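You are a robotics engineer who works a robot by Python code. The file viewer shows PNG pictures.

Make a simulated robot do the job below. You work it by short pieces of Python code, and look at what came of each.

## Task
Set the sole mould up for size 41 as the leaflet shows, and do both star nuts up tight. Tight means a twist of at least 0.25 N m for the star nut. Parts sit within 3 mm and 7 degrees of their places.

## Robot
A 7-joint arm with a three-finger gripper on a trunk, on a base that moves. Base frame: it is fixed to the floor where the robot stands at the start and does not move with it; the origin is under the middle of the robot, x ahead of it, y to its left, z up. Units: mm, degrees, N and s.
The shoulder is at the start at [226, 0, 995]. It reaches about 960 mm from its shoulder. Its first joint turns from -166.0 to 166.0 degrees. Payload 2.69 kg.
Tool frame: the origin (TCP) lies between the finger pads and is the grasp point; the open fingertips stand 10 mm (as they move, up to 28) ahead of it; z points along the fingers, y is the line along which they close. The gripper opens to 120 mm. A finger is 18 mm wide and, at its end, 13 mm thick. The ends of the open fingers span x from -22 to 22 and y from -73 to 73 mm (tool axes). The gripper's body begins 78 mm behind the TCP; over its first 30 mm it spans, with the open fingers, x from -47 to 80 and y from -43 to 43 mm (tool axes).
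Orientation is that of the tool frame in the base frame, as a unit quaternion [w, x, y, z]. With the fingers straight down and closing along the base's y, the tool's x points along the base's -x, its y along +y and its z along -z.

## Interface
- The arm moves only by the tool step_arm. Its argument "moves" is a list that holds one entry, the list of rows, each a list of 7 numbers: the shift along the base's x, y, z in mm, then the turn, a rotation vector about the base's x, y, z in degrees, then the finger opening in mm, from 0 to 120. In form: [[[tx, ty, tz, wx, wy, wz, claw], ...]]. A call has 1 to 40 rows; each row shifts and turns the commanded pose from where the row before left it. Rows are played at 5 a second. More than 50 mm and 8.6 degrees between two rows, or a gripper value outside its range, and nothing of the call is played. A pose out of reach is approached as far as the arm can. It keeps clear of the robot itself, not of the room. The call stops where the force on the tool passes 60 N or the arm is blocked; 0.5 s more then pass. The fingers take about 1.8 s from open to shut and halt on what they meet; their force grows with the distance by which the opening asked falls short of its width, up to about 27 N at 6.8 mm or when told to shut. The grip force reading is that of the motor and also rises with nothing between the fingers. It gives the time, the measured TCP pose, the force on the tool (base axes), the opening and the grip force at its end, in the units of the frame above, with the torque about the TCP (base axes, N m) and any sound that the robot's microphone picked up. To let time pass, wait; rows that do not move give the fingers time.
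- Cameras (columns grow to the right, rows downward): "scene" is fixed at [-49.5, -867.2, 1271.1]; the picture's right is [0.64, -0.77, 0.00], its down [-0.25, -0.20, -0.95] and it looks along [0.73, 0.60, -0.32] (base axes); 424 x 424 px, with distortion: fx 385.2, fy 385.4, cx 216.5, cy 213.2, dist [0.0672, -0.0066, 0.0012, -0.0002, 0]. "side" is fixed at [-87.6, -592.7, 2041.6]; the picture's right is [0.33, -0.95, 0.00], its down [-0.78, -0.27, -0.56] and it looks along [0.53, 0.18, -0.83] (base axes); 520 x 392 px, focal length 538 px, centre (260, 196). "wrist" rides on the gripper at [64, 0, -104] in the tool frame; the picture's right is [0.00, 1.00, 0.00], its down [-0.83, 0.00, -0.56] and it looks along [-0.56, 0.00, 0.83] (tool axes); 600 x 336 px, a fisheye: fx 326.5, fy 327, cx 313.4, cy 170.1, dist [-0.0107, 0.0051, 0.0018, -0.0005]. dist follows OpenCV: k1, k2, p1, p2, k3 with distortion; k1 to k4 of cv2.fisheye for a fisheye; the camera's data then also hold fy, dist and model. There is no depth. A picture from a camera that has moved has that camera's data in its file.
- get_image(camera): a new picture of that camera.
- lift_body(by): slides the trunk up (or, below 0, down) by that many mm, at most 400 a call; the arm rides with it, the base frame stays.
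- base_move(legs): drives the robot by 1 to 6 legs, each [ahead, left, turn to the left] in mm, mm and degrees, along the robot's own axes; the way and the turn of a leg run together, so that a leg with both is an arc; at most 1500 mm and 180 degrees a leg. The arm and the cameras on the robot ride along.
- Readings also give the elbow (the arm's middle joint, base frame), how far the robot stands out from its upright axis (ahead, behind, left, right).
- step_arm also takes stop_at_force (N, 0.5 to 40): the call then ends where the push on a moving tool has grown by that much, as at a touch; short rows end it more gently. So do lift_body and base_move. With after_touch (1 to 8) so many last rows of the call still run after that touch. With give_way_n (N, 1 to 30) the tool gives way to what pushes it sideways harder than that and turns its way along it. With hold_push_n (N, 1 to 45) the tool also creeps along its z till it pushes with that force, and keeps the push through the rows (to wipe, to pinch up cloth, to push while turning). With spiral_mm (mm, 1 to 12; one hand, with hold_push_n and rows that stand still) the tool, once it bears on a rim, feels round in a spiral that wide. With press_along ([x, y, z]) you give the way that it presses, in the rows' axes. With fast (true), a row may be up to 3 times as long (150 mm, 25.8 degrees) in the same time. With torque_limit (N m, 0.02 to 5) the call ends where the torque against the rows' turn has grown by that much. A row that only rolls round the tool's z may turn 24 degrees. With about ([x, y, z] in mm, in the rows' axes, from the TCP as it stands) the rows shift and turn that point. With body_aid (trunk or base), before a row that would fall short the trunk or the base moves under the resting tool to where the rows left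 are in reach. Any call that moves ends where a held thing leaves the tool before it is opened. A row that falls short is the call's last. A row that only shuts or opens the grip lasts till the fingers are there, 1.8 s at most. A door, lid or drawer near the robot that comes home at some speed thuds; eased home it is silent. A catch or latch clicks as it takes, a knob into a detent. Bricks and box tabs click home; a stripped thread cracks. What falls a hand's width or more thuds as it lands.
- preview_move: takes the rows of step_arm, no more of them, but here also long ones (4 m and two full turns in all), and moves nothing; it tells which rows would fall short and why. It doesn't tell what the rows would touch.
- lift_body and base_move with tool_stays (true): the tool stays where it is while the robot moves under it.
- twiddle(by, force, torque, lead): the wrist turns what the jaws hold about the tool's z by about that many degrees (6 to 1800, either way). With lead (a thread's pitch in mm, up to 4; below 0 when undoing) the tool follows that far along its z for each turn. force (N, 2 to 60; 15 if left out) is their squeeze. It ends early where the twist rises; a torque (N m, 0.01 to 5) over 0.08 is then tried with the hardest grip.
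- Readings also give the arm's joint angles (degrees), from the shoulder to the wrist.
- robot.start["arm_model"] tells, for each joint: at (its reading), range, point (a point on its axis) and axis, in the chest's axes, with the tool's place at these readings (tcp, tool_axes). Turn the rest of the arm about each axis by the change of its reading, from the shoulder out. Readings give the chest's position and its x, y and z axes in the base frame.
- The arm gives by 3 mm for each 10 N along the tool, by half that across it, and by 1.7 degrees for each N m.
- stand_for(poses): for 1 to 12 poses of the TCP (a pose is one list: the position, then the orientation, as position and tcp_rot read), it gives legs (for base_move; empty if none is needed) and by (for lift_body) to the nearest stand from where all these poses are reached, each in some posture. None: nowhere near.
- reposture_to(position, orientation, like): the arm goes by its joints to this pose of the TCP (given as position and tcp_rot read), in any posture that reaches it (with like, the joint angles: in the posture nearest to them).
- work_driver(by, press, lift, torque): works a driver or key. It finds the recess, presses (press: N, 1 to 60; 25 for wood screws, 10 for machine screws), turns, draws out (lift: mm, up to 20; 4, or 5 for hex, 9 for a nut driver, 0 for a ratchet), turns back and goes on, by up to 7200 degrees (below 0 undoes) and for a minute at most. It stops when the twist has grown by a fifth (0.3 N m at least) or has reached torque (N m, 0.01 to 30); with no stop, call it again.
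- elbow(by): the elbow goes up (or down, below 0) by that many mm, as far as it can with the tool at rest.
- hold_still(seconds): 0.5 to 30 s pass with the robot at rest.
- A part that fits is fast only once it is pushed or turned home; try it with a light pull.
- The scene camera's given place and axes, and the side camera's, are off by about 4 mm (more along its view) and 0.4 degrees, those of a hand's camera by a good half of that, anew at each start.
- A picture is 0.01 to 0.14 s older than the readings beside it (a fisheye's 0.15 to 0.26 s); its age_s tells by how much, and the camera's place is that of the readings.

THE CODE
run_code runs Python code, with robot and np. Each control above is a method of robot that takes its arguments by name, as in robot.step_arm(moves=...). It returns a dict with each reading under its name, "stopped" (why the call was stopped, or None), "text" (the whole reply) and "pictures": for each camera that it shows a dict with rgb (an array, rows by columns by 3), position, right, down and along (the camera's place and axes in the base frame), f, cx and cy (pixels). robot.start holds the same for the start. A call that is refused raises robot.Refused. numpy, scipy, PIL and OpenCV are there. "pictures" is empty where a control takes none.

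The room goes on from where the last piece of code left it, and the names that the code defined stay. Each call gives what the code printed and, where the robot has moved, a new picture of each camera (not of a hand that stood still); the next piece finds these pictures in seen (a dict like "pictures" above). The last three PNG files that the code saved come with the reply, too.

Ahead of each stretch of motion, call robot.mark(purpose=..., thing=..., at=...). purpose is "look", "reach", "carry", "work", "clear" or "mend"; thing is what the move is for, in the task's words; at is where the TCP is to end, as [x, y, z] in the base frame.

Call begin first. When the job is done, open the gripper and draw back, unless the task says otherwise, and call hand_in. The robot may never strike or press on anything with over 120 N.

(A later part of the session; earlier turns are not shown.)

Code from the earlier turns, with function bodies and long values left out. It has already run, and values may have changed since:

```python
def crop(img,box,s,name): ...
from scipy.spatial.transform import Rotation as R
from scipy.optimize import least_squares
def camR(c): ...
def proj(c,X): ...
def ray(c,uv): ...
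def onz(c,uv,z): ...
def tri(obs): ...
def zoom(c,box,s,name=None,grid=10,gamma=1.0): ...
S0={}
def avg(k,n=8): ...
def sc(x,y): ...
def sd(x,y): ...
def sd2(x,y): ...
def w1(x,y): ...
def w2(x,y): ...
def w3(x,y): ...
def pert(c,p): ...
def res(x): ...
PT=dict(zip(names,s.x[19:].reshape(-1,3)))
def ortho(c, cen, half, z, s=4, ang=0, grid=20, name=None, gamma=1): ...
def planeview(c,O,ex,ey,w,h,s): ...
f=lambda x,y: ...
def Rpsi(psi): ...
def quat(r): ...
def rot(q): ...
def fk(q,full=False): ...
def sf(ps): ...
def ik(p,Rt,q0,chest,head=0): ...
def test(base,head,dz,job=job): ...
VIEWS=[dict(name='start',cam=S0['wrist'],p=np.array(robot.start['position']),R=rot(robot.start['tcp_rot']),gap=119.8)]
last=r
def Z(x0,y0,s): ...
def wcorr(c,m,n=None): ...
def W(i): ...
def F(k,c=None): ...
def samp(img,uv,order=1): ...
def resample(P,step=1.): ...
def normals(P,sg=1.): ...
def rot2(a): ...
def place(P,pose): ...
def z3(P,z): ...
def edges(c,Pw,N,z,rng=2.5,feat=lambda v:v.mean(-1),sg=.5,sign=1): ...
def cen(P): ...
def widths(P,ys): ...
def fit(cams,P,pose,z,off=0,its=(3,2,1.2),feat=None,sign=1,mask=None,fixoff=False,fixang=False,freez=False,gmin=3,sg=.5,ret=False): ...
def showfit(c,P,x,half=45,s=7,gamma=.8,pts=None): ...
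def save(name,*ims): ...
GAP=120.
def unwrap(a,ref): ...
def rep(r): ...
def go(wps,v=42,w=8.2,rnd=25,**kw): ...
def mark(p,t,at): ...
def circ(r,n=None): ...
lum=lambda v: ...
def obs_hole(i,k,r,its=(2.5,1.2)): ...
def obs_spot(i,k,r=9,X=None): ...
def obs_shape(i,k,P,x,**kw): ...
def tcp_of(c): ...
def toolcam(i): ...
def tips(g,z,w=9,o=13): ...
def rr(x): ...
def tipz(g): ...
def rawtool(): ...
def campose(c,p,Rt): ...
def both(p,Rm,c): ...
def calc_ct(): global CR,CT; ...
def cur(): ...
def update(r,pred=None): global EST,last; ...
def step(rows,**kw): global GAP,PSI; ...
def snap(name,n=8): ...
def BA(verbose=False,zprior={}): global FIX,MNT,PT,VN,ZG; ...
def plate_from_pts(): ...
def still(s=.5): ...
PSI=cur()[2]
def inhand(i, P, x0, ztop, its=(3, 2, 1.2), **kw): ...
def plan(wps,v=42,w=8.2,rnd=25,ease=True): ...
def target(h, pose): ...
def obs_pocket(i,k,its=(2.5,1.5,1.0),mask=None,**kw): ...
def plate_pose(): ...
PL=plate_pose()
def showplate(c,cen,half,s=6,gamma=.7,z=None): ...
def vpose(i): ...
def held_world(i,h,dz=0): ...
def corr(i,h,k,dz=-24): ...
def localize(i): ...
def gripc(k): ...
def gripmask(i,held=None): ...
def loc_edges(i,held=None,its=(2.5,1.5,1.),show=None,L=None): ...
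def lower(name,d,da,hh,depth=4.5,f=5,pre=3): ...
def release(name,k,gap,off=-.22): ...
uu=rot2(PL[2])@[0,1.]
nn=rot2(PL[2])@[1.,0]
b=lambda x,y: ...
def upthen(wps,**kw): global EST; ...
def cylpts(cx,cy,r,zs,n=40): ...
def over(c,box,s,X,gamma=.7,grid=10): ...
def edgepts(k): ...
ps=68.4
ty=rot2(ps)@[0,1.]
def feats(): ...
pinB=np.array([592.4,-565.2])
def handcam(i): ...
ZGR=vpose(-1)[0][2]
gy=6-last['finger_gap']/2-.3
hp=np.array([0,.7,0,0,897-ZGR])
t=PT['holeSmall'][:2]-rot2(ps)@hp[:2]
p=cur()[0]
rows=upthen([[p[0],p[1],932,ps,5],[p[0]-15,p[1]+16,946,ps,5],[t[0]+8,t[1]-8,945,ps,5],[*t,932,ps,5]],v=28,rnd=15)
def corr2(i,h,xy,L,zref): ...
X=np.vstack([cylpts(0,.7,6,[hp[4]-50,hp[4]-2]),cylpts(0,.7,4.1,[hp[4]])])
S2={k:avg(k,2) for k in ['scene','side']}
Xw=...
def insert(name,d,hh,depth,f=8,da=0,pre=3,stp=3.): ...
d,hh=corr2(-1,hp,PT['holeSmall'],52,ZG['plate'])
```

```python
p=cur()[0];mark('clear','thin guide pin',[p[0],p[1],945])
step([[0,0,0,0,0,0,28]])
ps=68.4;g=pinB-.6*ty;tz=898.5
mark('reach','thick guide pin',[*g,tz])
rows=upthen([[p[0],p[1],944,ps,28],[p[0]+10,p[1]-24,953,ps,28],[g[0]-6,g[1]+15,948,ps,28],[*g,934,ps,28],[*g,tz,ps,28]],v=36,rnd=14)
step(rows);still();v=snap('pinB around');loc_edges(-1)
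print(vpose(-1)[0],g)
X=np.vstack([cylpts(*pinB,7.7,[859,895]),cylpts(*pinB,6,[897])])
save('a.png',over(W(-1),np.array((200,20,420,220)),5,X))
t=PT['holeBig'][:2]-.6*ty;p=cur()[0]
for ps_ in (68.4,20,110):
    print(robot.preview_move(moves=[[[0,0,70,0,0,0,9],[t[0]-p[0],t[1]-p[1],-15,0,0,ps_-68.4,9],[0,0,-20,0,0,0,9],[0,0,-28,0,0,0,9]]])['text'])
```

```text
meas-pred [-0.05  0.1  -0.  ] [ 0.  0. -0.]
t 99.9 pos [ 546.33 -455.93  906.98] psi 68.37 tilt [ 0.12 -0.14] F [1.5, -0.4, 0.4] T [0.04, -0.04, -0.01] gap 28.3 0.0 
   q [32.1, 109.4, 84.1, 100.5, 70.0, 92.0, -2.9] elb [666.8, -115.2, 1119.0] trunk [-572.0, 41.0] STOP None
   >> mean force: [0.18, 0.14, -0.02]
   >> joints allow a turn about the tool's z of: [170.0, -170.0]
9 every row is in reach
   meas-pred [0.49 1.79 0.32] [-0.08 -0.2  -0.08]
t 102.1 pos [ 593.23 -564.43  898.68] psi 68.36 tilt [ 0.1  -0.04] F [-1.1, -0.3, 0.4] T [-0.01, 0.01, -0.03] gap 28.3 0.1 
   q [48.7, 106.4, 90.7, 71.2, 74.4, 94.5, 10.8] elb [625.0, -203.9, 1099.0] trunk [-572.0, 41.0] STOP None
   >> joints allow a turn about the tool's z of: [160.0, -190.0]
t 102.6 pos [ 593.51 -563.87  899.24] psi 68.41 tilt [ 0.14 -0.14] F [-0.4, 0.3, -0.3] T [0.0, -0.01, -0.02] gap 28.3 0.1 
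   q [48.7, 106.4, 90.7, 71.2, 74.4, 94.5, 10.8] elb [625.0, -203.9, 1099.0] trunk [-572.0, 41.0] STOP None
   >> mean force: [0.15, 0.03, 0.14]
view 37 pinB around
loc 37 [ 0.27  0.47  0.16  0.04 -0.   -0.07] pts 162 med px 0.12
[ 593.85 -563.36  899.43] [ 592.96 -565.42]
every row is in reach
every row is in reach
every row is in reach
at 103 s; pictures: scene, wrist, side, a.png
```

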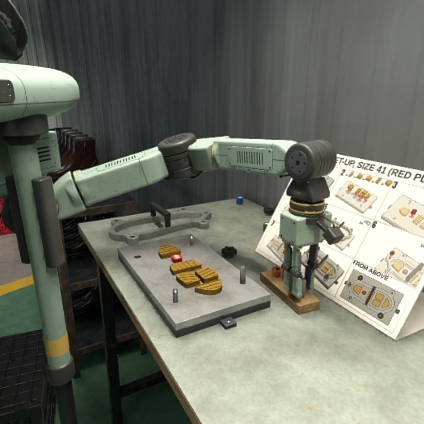

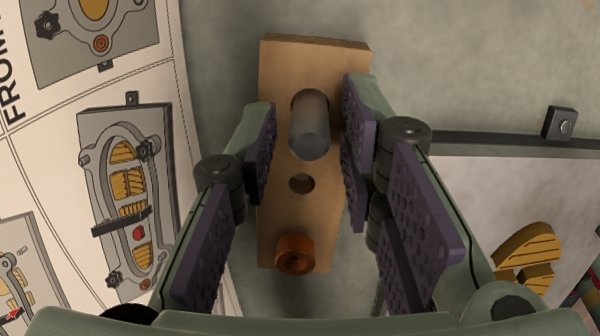

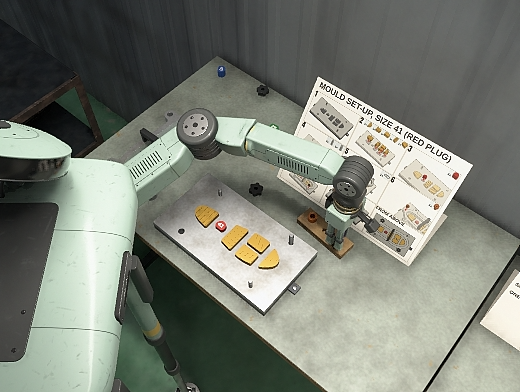

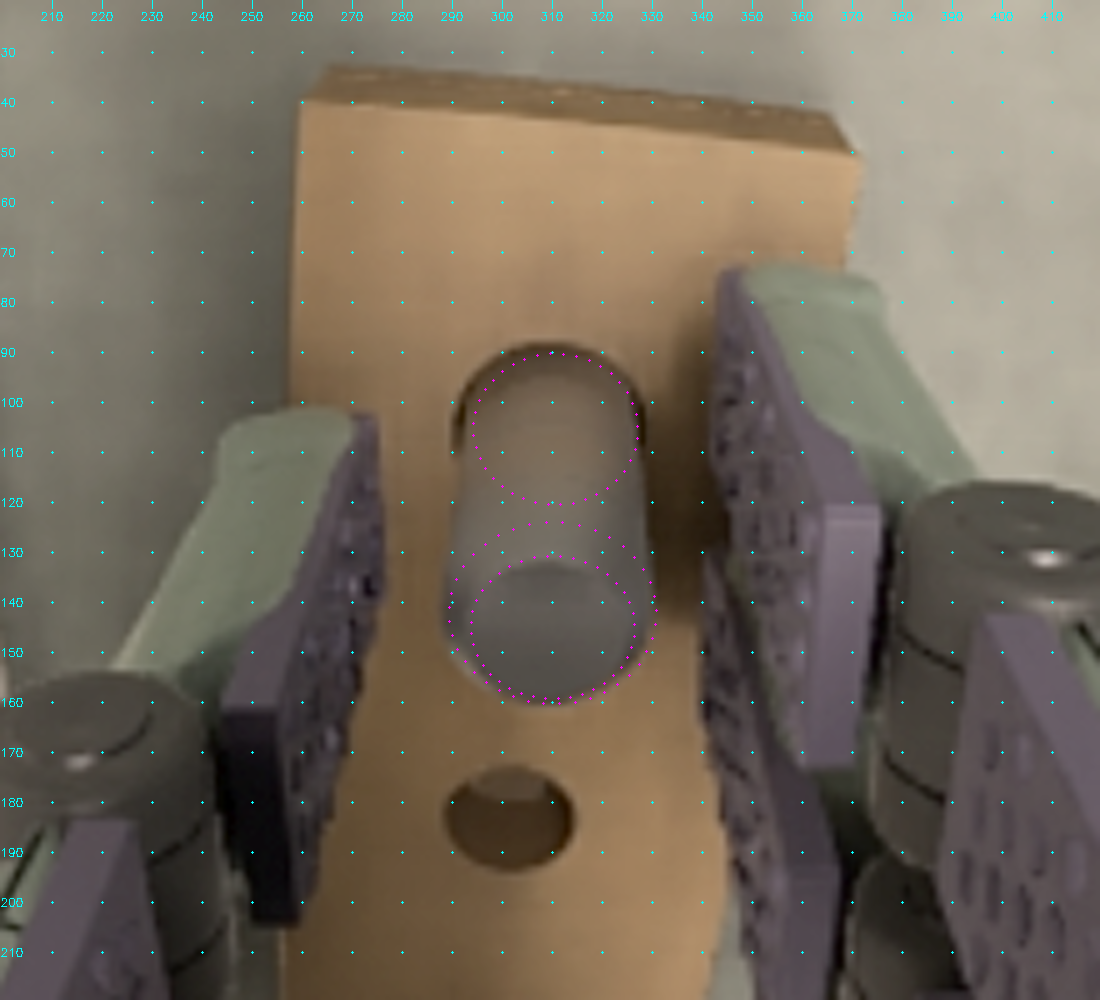

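```python
dd=-uu*1.3+nn*.2
step([[dd[0],dd[1],0,0,0,0,22],[0,0,0,0,0,0,9],[0,0,0,0,0,0,9],[0,0,0,0,0,0,9]])
v=snap('pinB grip');loc_edges(-1);ZGR=vpose(-1)[0][2];gy=7.7-last['finger_gap']/2-.1;print(ZGR,gy)
assert 12.5<last['finger_gap']<16
hp=np.array([0,gy,0,0,897-ZGR]);t=PT['holeBig'][:2]-rot2(ps)@hp[:2];p=cur()[0]
mark('carry','thick guide pin',[*t,908])
rows=upthen([[p[0],p[1],940,ps,9],[p[0]-14,p[1]+40,975,ps,9],[545,-400,975,ps,9],[t[0]+8,t[1]-28,952,ps,9],[*t,942,ps,9],[*t,932,ps,9]],v=32,rnd=18)
step(rows);still();v=snap('pinB over hole');loc_edges(-1,(circ(7.7),hp,52),show='b.png')
d,hh=corr2(-1,hp,PT['holeBig'],52,ZG['plate'])
X=np.vstack([cylpts(0,gy,7.7,[hp[4]-50,hp[4]-2]),cylpts(0,gy,6,[hp[4]])])
save('a.png',over(handcam(-1),np.array((250,60,370,200)),6,X,gamma=.55))
```

```text
meas-pred [-1.51 -1.29  0.68] [ 0.1  -0.02 -0.03]
t 104.1 pos [ 592.39 -565.86  899.61] psi 68.39 tilt [ 0.15 -0.09] F [-0.2, -0.2, 0.4] T [-0.02, 0.02, -0.02] gap 14.5 16.0 
   q [49.1, 106.4, 90.8, 70.7, 74.5, 94.6, 10.9] elb [628.1, -206.6, 1094.7] trunk [-572.0, 41.0] STOP None
   >> mean force: [0.05, 0.42, 0.0]
   >> joints allow a turn about the tool's z of: [160.0, -190.0]
view 38 pinB grip
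loc 38 [ 0.39  0.25 -0.08  0.01 -0.02 -0.07] pts 208 med px 0.13
899.5386191514549 0.3500000000000002
18 every row is in reach
   meas-pred [ 0.43 -1.55 -0.87] [ 0.16 -0.02 -0.02]
t 108.1 pos [ 489.87 -186.51  931.52] psi 68.39 tilt [0.01 0.08] F [-0.1, -0.3, -0.5] T [-0.01, 0.02, 0.0] gap 14.5 16.1 
   q [-8.4, 105.3, 56.2, 144.1, 53.6, 95.8, -11.1] elb [656.8, 127.5, 1107.1] trunk [-572.0, 41.0] STOP None
   >> joints allow a turn about the tool's z of: [190.0, -170.0]
t 108.6 pos [ 490.13 -187.31  931.24] psi 68.38 tilt [0.02 0.16] F [-0.5, -0.8, -0.8] T [-0.02, 0.01, 0.03] gap 14.5 16.4 
   q [-8.4, 105.4, 56.2, 144.0, 53.6, 95.8, -11.1] elb [653.4, 129.7, 1109.5] trunk [-572.0, 41.0] STOP None
   >> mean force: [-0.23, -0.16, -0.72]
view 39 pinB over hole
loc 39 [-0.73  0.27 -0.12  0.03 -0.01 -0.03] pts 278 med px 0.35
bottom [ 489.14 -186.69  876.61] above 7.6 corr [0.16 1.16]
at 109 s; pictures: scene, wrist, side, b.png, a.png
```

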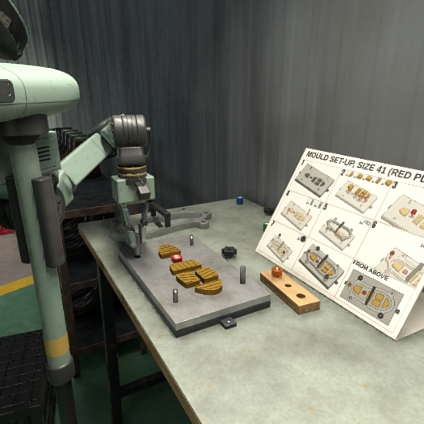

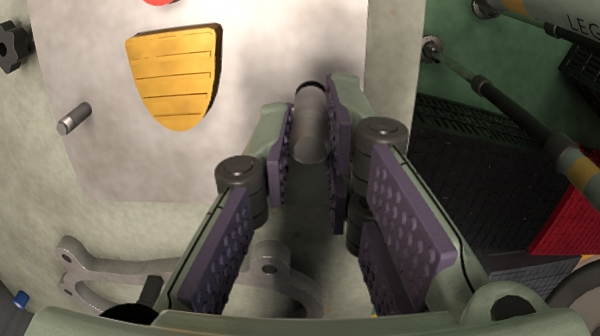

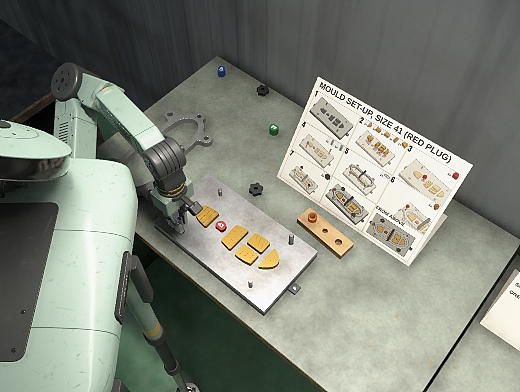

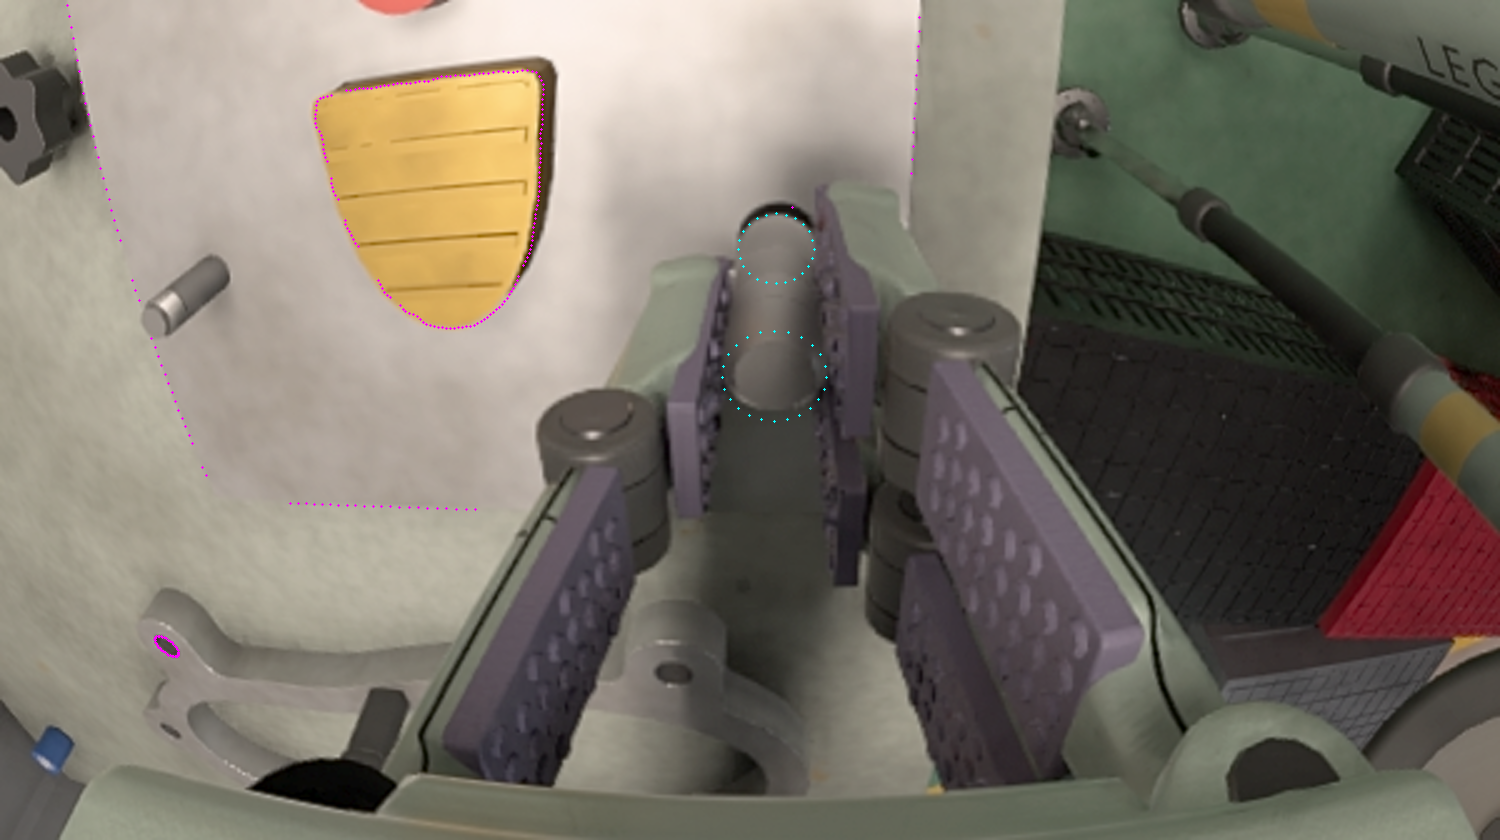

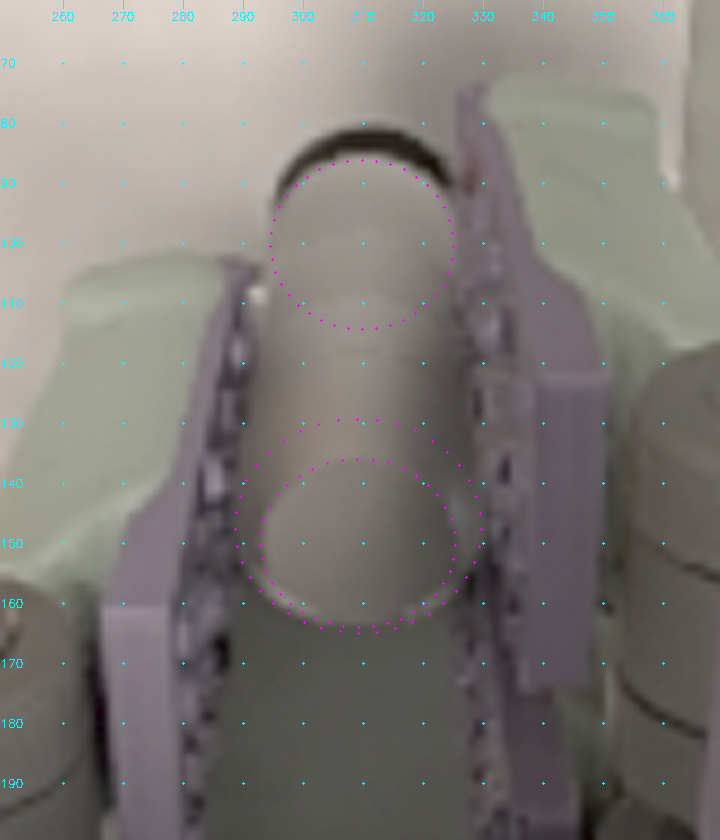

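```python
x=fit(W(-1),circ(8.25),[*PT['holeBig'][:2],0],ZG['plate'],0,its=(1.2,1),feat=lum,fixang=True,fixoff=True,mask=lambda c,Pw,N,P:(N@uu)<-.5)
d,hh=corr2(-1,hp,(x[:2]+PT['holeBig'][:2])/2,52,ZG['plate'])
t_=robot.preview_move(moves=[[[d[0],d[1],-5,0,0,0,9]]+[[0,0,-3,0,0,0,9]]*7])['text'];print(t_);assert 'every' in t_
insert('thick guide pin',d*.7,hh,18.5)
loc_edges(-1,(circ(7.7),hp,52));d,hh=corr2(-1,hp,PT['holeBig'],52,ZG['plate'])
save('a.png',over(handcam(-1),np.array((250,60,370,200)),6,X,gamma=.55))
```

```text
fit [ 488.98 -185.84    0.      0.    869.01] n 17 of 51 med 0.022
bottom [ 489.14 -186.69  876.61] above 7.6 corr [0.   1.01]
every row is in reach
t 111.1 pos [ 489.97 -186.47  909.49] psi 68.35 tilt [0.06 0.1 ] F [-1.2, 0.4, 0.9] T [-0.01, 0.07, -0.01] gap 14.5 16.3 
   q [-8.7, 104.2, 59.6, 146.2, 56.9, 94.0, -11.4] elb [660.7, 130.8, 1098.4] trunk [-572.0, 41.0] STOP stopped in row 9: the force on the tool changed by as much as was asked; the commanded pose now lies on the row's line, as far along as the tool got
   >> joints allow a turn about the tool's z of: [190.0, -170.0]
   >> stopped in row 9: the force on the tool changed by as much as was asked; the commanded pose now lies on the row's line, as far along as the tool got
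t 111.7 pos [ 489.93 -186.47  909.49] psi 68.35 tilt [0.06 0.1 ] F [0.0, -0.1, 0.3] T [0.01, 0.01, -0.04] gap 14.5 16.3 
   q [-8.7, 104.2, 59.6, 146.3, 56.9, 94.0, -11.4] elb [660.7, 130.8, 1098.4] trunk [-572.0, 41.0] STOP None
   >> mean force: [0.37, 0.09, 0.51]
view 40 thick guide pin in
loc 40 [-0.4   0.39 -0.21  0.04 -0.04 -0.01] pts 296 med px 0.37
bottom [ 489.37 -185.74  854.8 ] above -14.2 corr [-0.06  0.21]
at 112 s; pictures: scene, wrist, side, a.png
```

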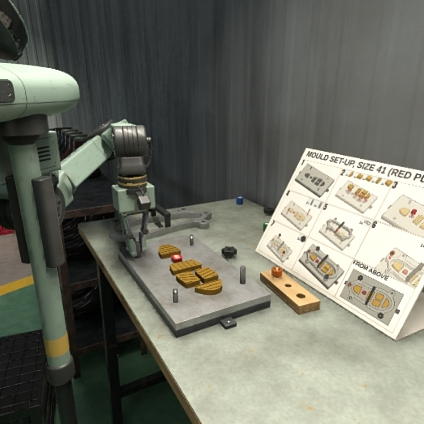

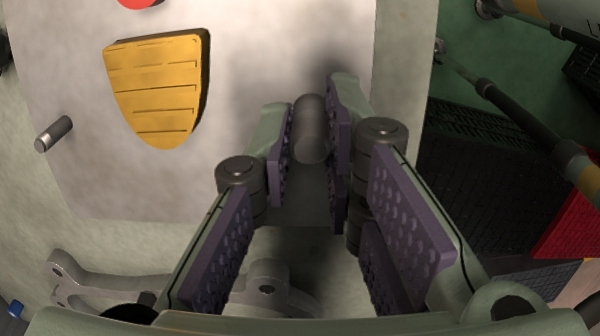

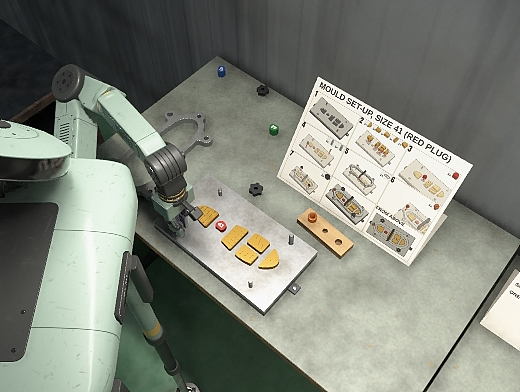

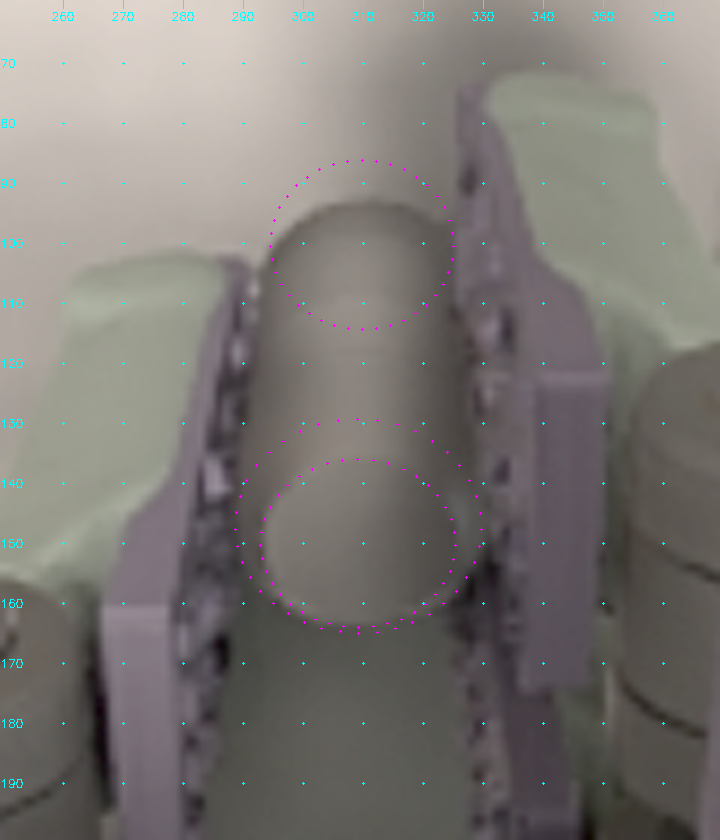

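```python
save('a.png',zoom(VIEWS[1]['cam'],(355,110,465,215),8,None,gamma=.45),zoom(S0['scene'],(135,185,195,245),14,None,gamma=.5))
fa=np.degrees(np.arctan2(*(PT['fr_b']-PT['fr_e'])[1::-1]))-np.degrees(np.arctan2(*(PT['holeBig']-PT['holeSmall'])[1::-1]))+PL[2]
loc=lambda X,P:(np.asarray(X)[...,:2]-P[:2])@rot2(P[2])
mid_=(loc(PT['holeBig'],PL)+loc(PT['holeSmall'],PL))/2
FR=np.r_[(PT['fr_b']+PT['fr_e'])[:2]/2-rot2(fa)@mid_,fa];print(FR)
for a,b in [('fr_b','holeBig'),('fr_e','holeSmall'),('fr_a','stud1bot'),('fr_d','stud2bot'),('fr_c','stud2bot')]: print(a,loc(PT[a],FR),loc(PT[b],PL))
im=np.vstack([ortho(c,FR[:2],(105,190),859,3.2,ang=FR[2],grid=20,gamma=.6) for c in (W(1),F('side'))]);save('b.png',im)
```

```text
[ 718.19  -22.77 -110.3 ]
fr_b [-74.04 110.52] [-74.09 110.6 ]
fr_e [  77.96 -119.06] [  78.02 -119.14]
fr_a [ 69.65 110.82] [ 70.12 110.74]
fr_d [ -74.51 -119.43] [ -74.37 -118.85]
fr_c [ -2.23 158.66] [ -74.37 -118.85]
at 112 s; pictures: a.png, b.png
```

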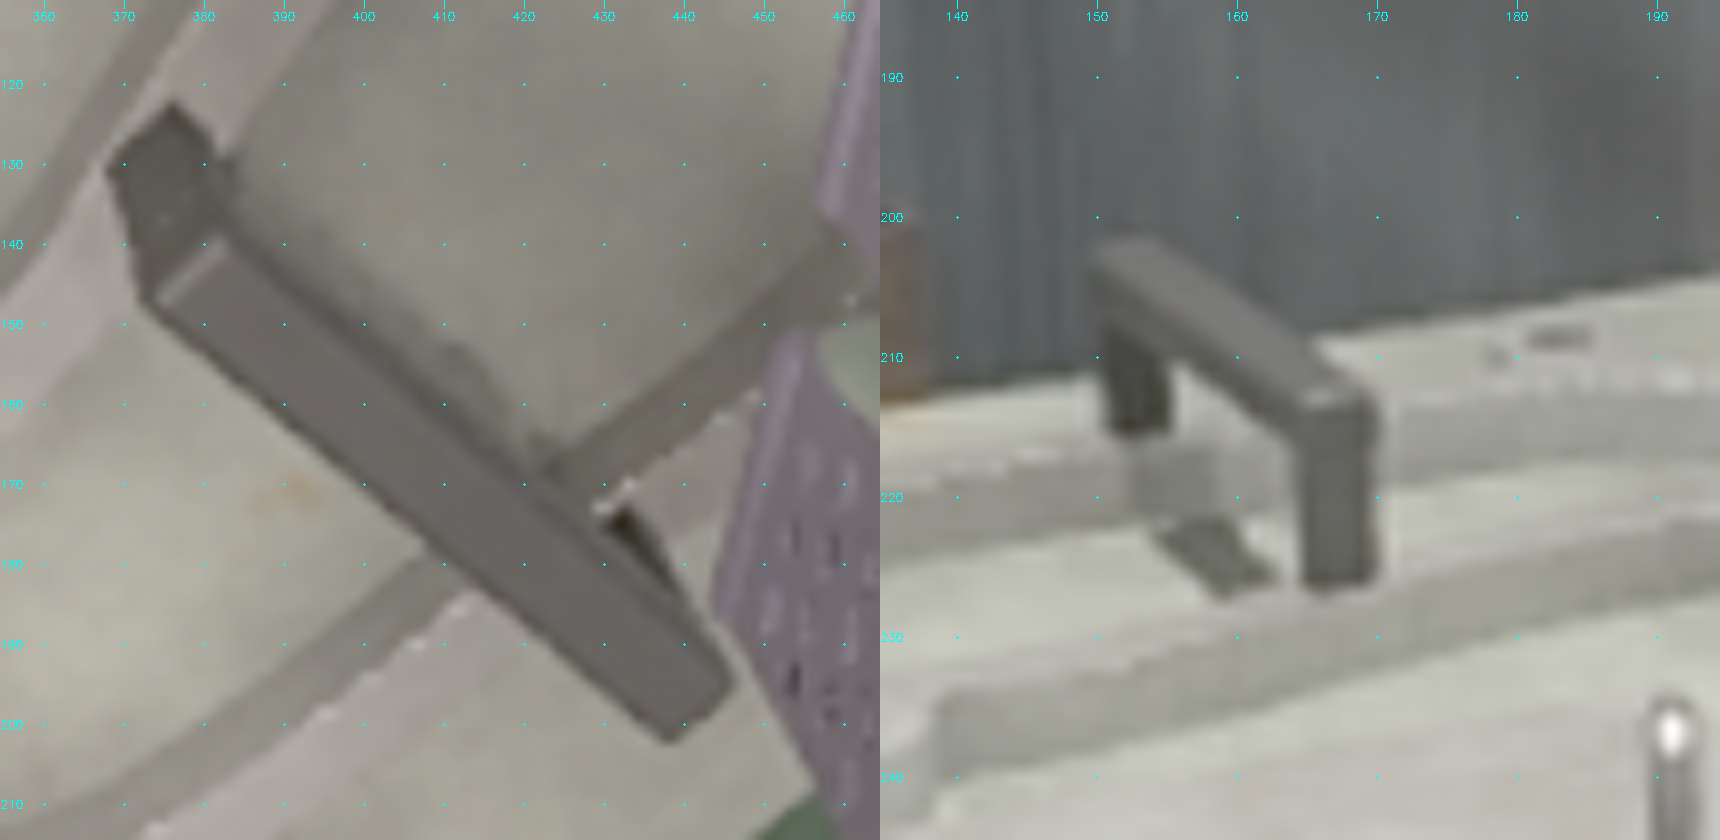

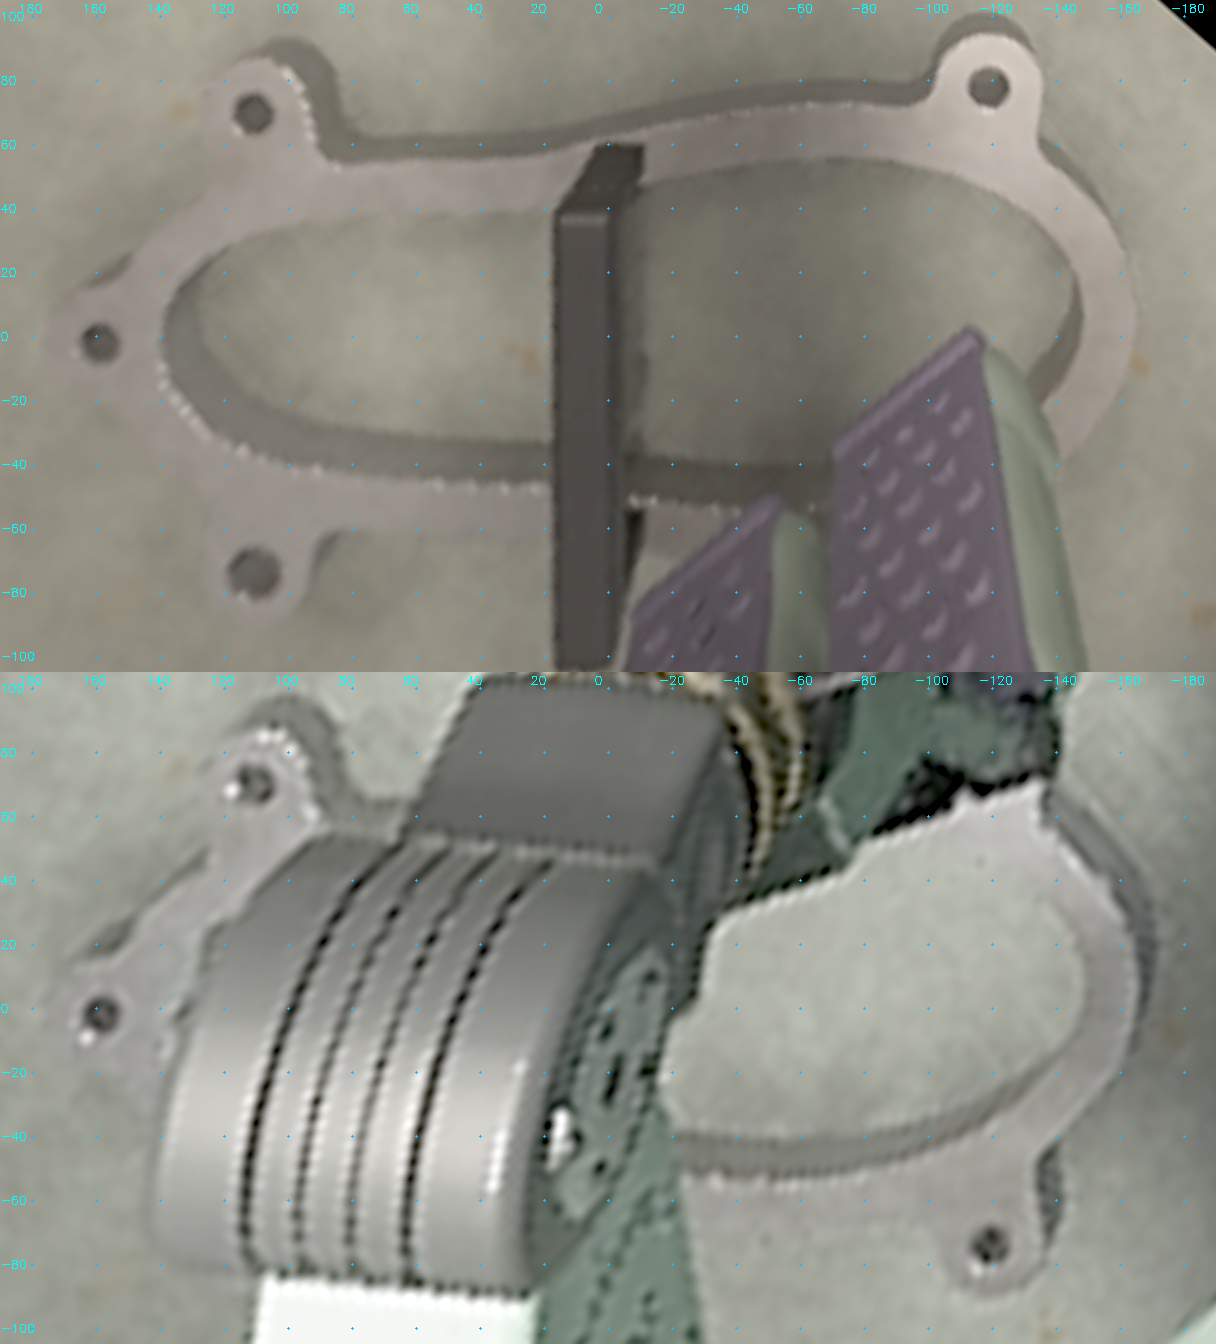

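```python
HC=[]
for u1,u2 in [((373.5,147.5),(169.5,212.7)),((382.5,138.5),(164.7,213.5)),((438,202.7),(153.5,201.3)),((446.5,195),(149.5,202))]:
    X,e=tri([(W(1),np.array(u1)),(F('scene'),np.array(u2))]);HC.append(np.r_[loc(X,FR),X[2]]);print(HC[-1],e)
HC=np.array(HC);hz=HC[:,2].mean();hc=HC[:,:2].mean(0);print(hc,hz)
assert 890<hz<905
g=place(np.array([-1.5,hc[1]]),FR);tz=hz-6+2;ps=FR[2]+180
p=cur()[0];mark('clear','thick guide pin',[p[0],p[1],945])
step([[0,0,0,0,0,0,32]])
mark('reach','frame',[*g,tz])
rows=upthen([[p[0],p[1],944,PSI,32],[p[0]+25,p[1]+16,955,ps,36],[g[0]-20,g[1]-14,952,ps,40],[*g,936,ps,40],[*g,tz,ps,40]],v=42,rnd=16)
step(rows+[[0,0,0,0,0,0,0]]);still();v=snap('frame grip')
zoom(v['cam'],(0,0,600,336),2.5,'a.png',grid=20,gamma=.7)
```

```text
[ 60.36   3.13 901.98] [array([-0.1,  0.1]), array([-0.1,  0. ])]
[ 60.76 -11.77 902.24] [array([ 0.3, -0.1]), array([ 0.1, -0. ])]
[-61.33   2.36 905.06] [array([ 0.4, -0.2]), array([0.2, 0. ])]
[-59.74 -12.33 905.45] [array([ 0., -0.]), array([0., 0.])]
[ 0.01 -4.65] 903.6815837249947
   meas-pred [-0.05  0.    0.  ] [ 0. -0. -0.]
t 112.5 pos [ 489.9  -186.47  909.49] psi 68.35 tilt [0.06 0.1 ] F [-0.5, 0.4, -0.4] T [-0.01, 0.02, 0.05] gap 31.9 0.1 
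   q [-8.7, 104.2, 59.6, 146.3, 56.9, 94.0, -11.4] elb [660.7, 130.8, 1098.4] trunk [-572.0, 41.0] STOP None
   >> mean force: [0.11, 0.42, 0.23]
   >> joints allow a turn about the tool's z of: [190.0, -170.0]
12 every row is in reach
   meas-pred [ 0.83  0.27 -1.15] [-0.28  0.32 -0.03]
t 116.1 pos [714.8  -19.6  899.05] psi 69.69 tilt [-0.16 -0.14] F [0.8, -0.4, 0.9] T [-0.09, -0.14, 0.03] gap 17.2 26.7 
   q [-43.0, 101.3, 73.0, 124.4, 70.6, 97.1, 45.5] elb [535.3, 288.7, 1079.0] trunk [-572.0, 41.0] STOP None
   >> joints allow a turn about the tool's z of: [130.0, -220.0]
t 116.6 pos [715.17 -19.48 898.48] psi 69.68 tilt [-0.32 -0.28] F [2.0, -0.1, 0.4] T [0.12, 0.06, -0.01] gap 17.2 26.9 
   q [-43.0, 101.3, 73.0, 124.4, 70.6, 97.1, 45.5] elb [535.3, 288.7, 1079.0] trunk [-572.0, 41.0] STOP None
   >> mean force: [0.84, -0.04, -0.13]
view 41 frame grip
at 117 s; pictures: scene, wrist, side, a.png
```

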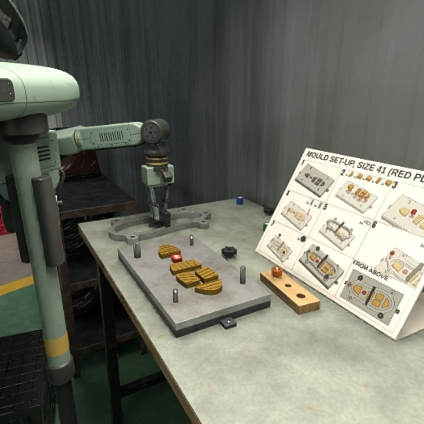

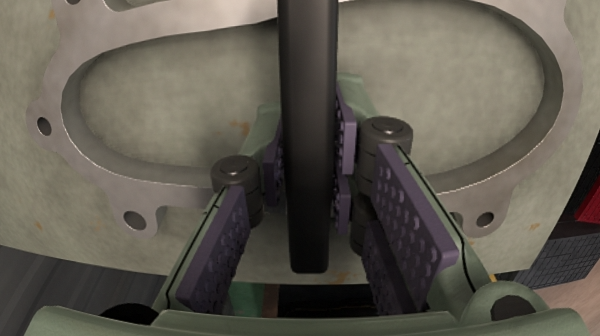

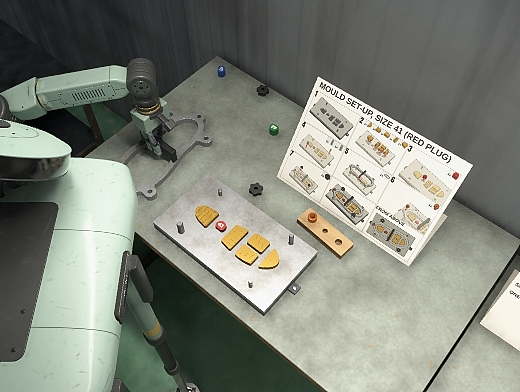

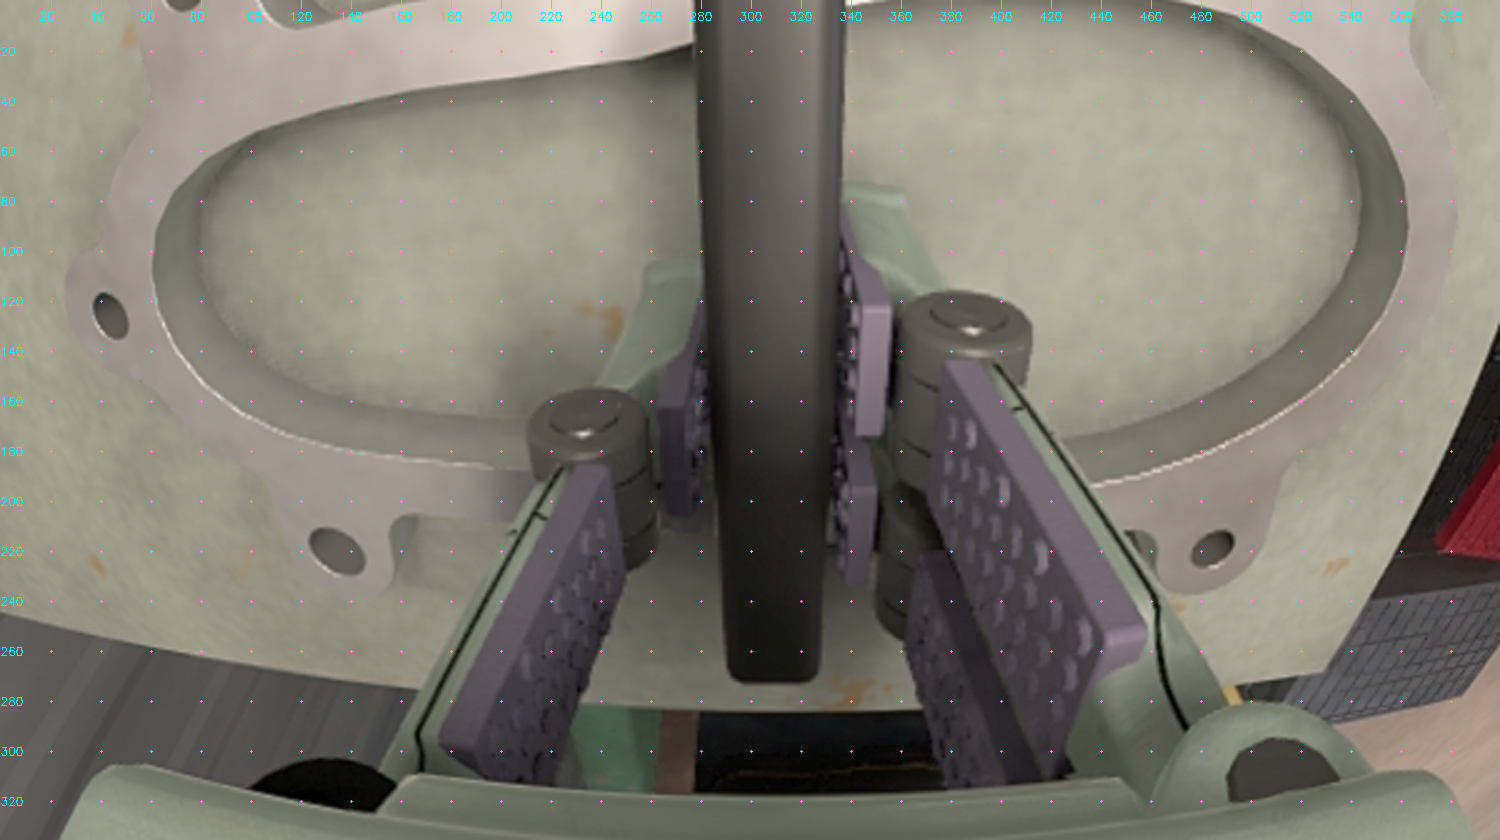

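```python
FH={'fr_b':(loc(PT['holeBig'],PL),8.4),'fr_d':(np.array([-74.4,-119.1]),6.5),'fr_c':(loc(PT['fr_c'],FR),6.2),'fr_a':(np.array([69.9,110.7]),6.5)}
def frame_obs(i,hf):
    c=handcam(i);o={}
    for k in ['fr_b','fr_d','fr_c']:
        X=hf[1].apply(np.r_[FH[k][0],0])+hf[0]
        x=fit(c,circ(FH[k][1]),[X[0],X[1],0],X[2],0,its=(4,2.5,1.2),feat=lum,fixang=True);o[k]=proj(c,[x[0],x[1],x[4]])
    return c,o
def frame_fit(i,hf,st=.15,sz=.5):
    c,o=frame_obs(i,hf);L=np.array([np.r_[FH[k][0],0] for k in o]);U=np.array(list(o.values()))
    def r_(x): return np.r_[(proj(c,(R.from_rotvec(x[3:],degrees=True)*hf[1]).apply(L)+hf[0]+x[:3])-U).ravel()/.25,x/[5,5,sz,st,st,3]]
    s=least_squares(r_,np.zeros(6));print('frame delta',s.x,'res',s.fun[:6]*.25)
    return (hf[0]+s.x[:3],R.from_rotvec(s.x[3:],degrees=True)*hf[1]),U
p,Rt=vpose(-1);Q=(Rt*Rpsi(0).inv()).inv()
hf=(Q.apply(np.r_[FR[:2],859.1]-p),Q*R.from_euler('z',FR[2],degrees=True))
hf0,U0=frame_fit(len(VIEWS)-1,hf);ZGR=p[2]
mark('carry','frame',[*place(np.array([-1.5,hc[1]]),PL),ZGR+30])
tl=-(Rt*Rpsi(PSI).inv()).as_rotvec(degrees=True)*0
step([[0,0,4,0,0,0,0],[0,0,7,0,0,0,0],[0,0,5,0,0,0,0]]);still();v=snap('frame lifted')
hf1,U1_=frame_fit(len(VIEWS)-1,hf0,st=2,sz=1);print(U1_-U0)
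```

```text
fit [  72.46 -115.13    0.      0.08  -38.51] n 52 of 52 med 0.094
fit [ 71.88 114.69   0.     0.02 -39.32] n 40 of 40 med 0.077
fit [   0.68 -163.28    0.      0.21  -38.8 ] n 38 of 38 med 0.104
frame delta [-0.32 -0.6  -0.01  0.   -0.03  0.19] res [ 0.06 -0.05 -0.01  0.02 -0.06  0.03]
   meas-pred [-0.72 -0.    0.45] [ 0.08  0.18 -0.02]
t 117.6 pos [714.77 -19.48 914.73] psi 69.67 tilt [-0.41 -0.24] F [0.5, -0.4, -9.0] T [0.06, 0.03, 0.02] gap 17.2 27.1 
   q [-42.8, 102.5, 71.1, 123.2, 68.5, 98.4, 45.7] elb [533.1, 287.7, 1086.1] trunk [-572.0, 41.0] STOP None
   >> joints allow a turn about the tool's z of: [130.0, -220.0]
t 118.1 pos [715.18 -19.51 914.29] psi 69.66 tilt [-0.56 -0.21] F [-0.4, -0.2, -9.0] T [0.01, 0.01, 0.0] gap 17.2 27.1 
   q [-42.8, 102.5, 71.2, 123.2, 68.6, 98.3, 45.7] elb [535.9, 286.0, 1084.8] trunk [-572.0, 41.0] STOP None
   >> mean force: [-0.15, -0.16, -8.82]
view 42 frame lifted
fit [  72.51 -115.2    -0.      0.1   -38.48] n 52 of 52 med 0.1
fit [ 71.77 114.6    0.     0.03 -39.28] n 40 of 40 med 0.092
fit [   0.71 -163.38   -0.      0.24  -38.82] n 38 of 38 med 0.098
frame delta [-0.04 -0.1  -0.14 -0.03 -0.16  0.03] res [ 0.   -0.01  0.    0.   -0.01  0.  ]
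[[-0.08  0.08]
 [-0.04 -0.08]
 [-0.07  0.04]]
at 118 s; pictures: scene, wrist, side
```

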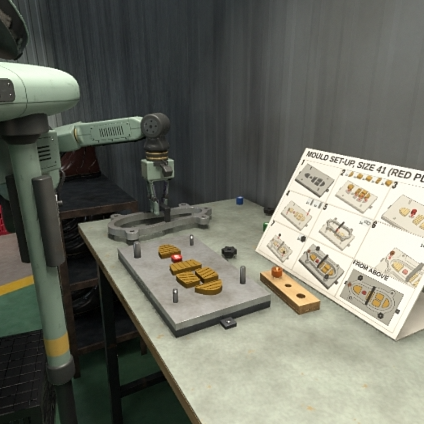

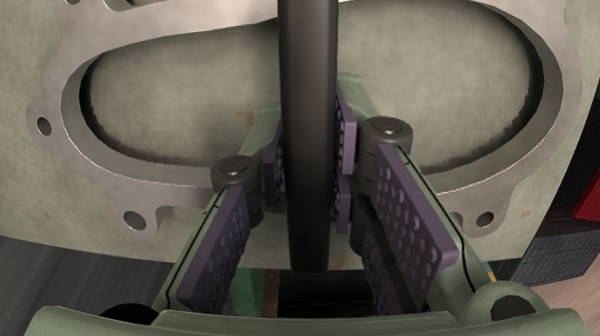

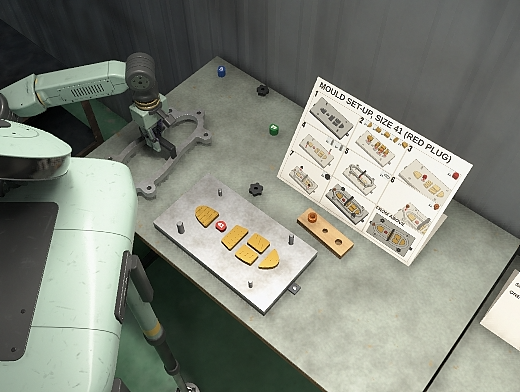

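```python
hf=hf0
Qt=R.from_euler('z',PL[2],degrees=True)*hf[1].inv();zb=913
T=np.r_[PL[:2],zb+20]-Qt.apply(hf[0]);y=Qt.apply([0,1,0]);ps=unwrap(np.degrees(np.arctan2(-y[0],y[1])),158)
tl=(Qt*R.from_euler('z',-ps,degrees=True)).as_rotvec(degrees=True)*.6;print(T,ps,tl)
p=cur()[0]
rows=plan([[p[0],p[1],962,PSI+3,0],[p[0]-25,p[1]-36,985,PSI+14,0],[T[0]+18,T[1]+26,985,ps-5,0],[T[0],T[1],980,ps,0],[*T,ps,0]],v=22,w=6.5,rnd=20)
for r_ in rows[-4:]: r_[3]+=tl[0]/4;r_[4]+=tl[1]/4
t_=robot.preview_move(moves=[rows])['text'];print(len(rows),t_);assert 'every' in t_
step(rows);still(1);v=snap('frame over pins')
zoom(v['cam'],(0,0,600,336),2.5,'a.png',grid=20,gamma=.7)
hf2,U2_=frame_fit(len(VIEWS)-1,hf0,st=1,sz=1);print(U2_-U0)
```

```text
[ 513.63 -318.99  972.39] 158.21917460614824 [-0.2  -0.18  0.  ]
21 every row is in reach
   meas-pred [-0.12 -0.48 -0.1 ] [0.11 0.08 0.53]
t 122.8 pos [ 513.51 -319.46  972.29] psi 158.75 tilt [ 0.12 -0.07] F [-0.3, -0.4, -9.1] T [-0.04, 0.01, -0.03] gap 17.2 27.1 
   q [12.3, 113.3, 66.5, 121.3, 58.0, 96.2, -99.4] elb [672.3, 3.0, 1148.9] trunk [-572.0, 41.0] STOP None
   >> joints allow a turn about the tool's z of: [280.0, -80.0]
t 123.8 pos [ 513.6  -319.29  972.4 ] psi 158.65 tilt [ 0.05 -0.07] F [0.3, 0.1, -9.0] T [-0.01, 0.04, -0.01] gap 17.2 26.8 
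   q [12.2, 113.3, 66.4, 121.3, 57.9, 96.3, -99.3] elb [667.6, 3.6, 1147.4] trunk [-572.0, 41.0] STOP None
   >> mean force: [0.01, 0.08, -9.46]
view 43 frame over pins
fit [  70.35 -113.01   -0.     -0.09  -38.48] n 52 of 52 med 0.115
fit [ 73.61 116.42  -0.     0.13 -39.28] n 40 of 40 med 0.083
fit [  -0.71 -159.52   -0.      0.07  -38.82] n 38 of 38 med 0.075
frame delta [ 0.    0.46 -0.33  0.94 -0.08 -0.06] res [ 0.03  0.01 -0.    0.   -0.03 -0.01]
[[ 1.61 -2.21]
 [ 1.36  1.87]
 [ 3.08 -2.42]]
at 124 s; pictures: scene, wrist, side, a.png
```

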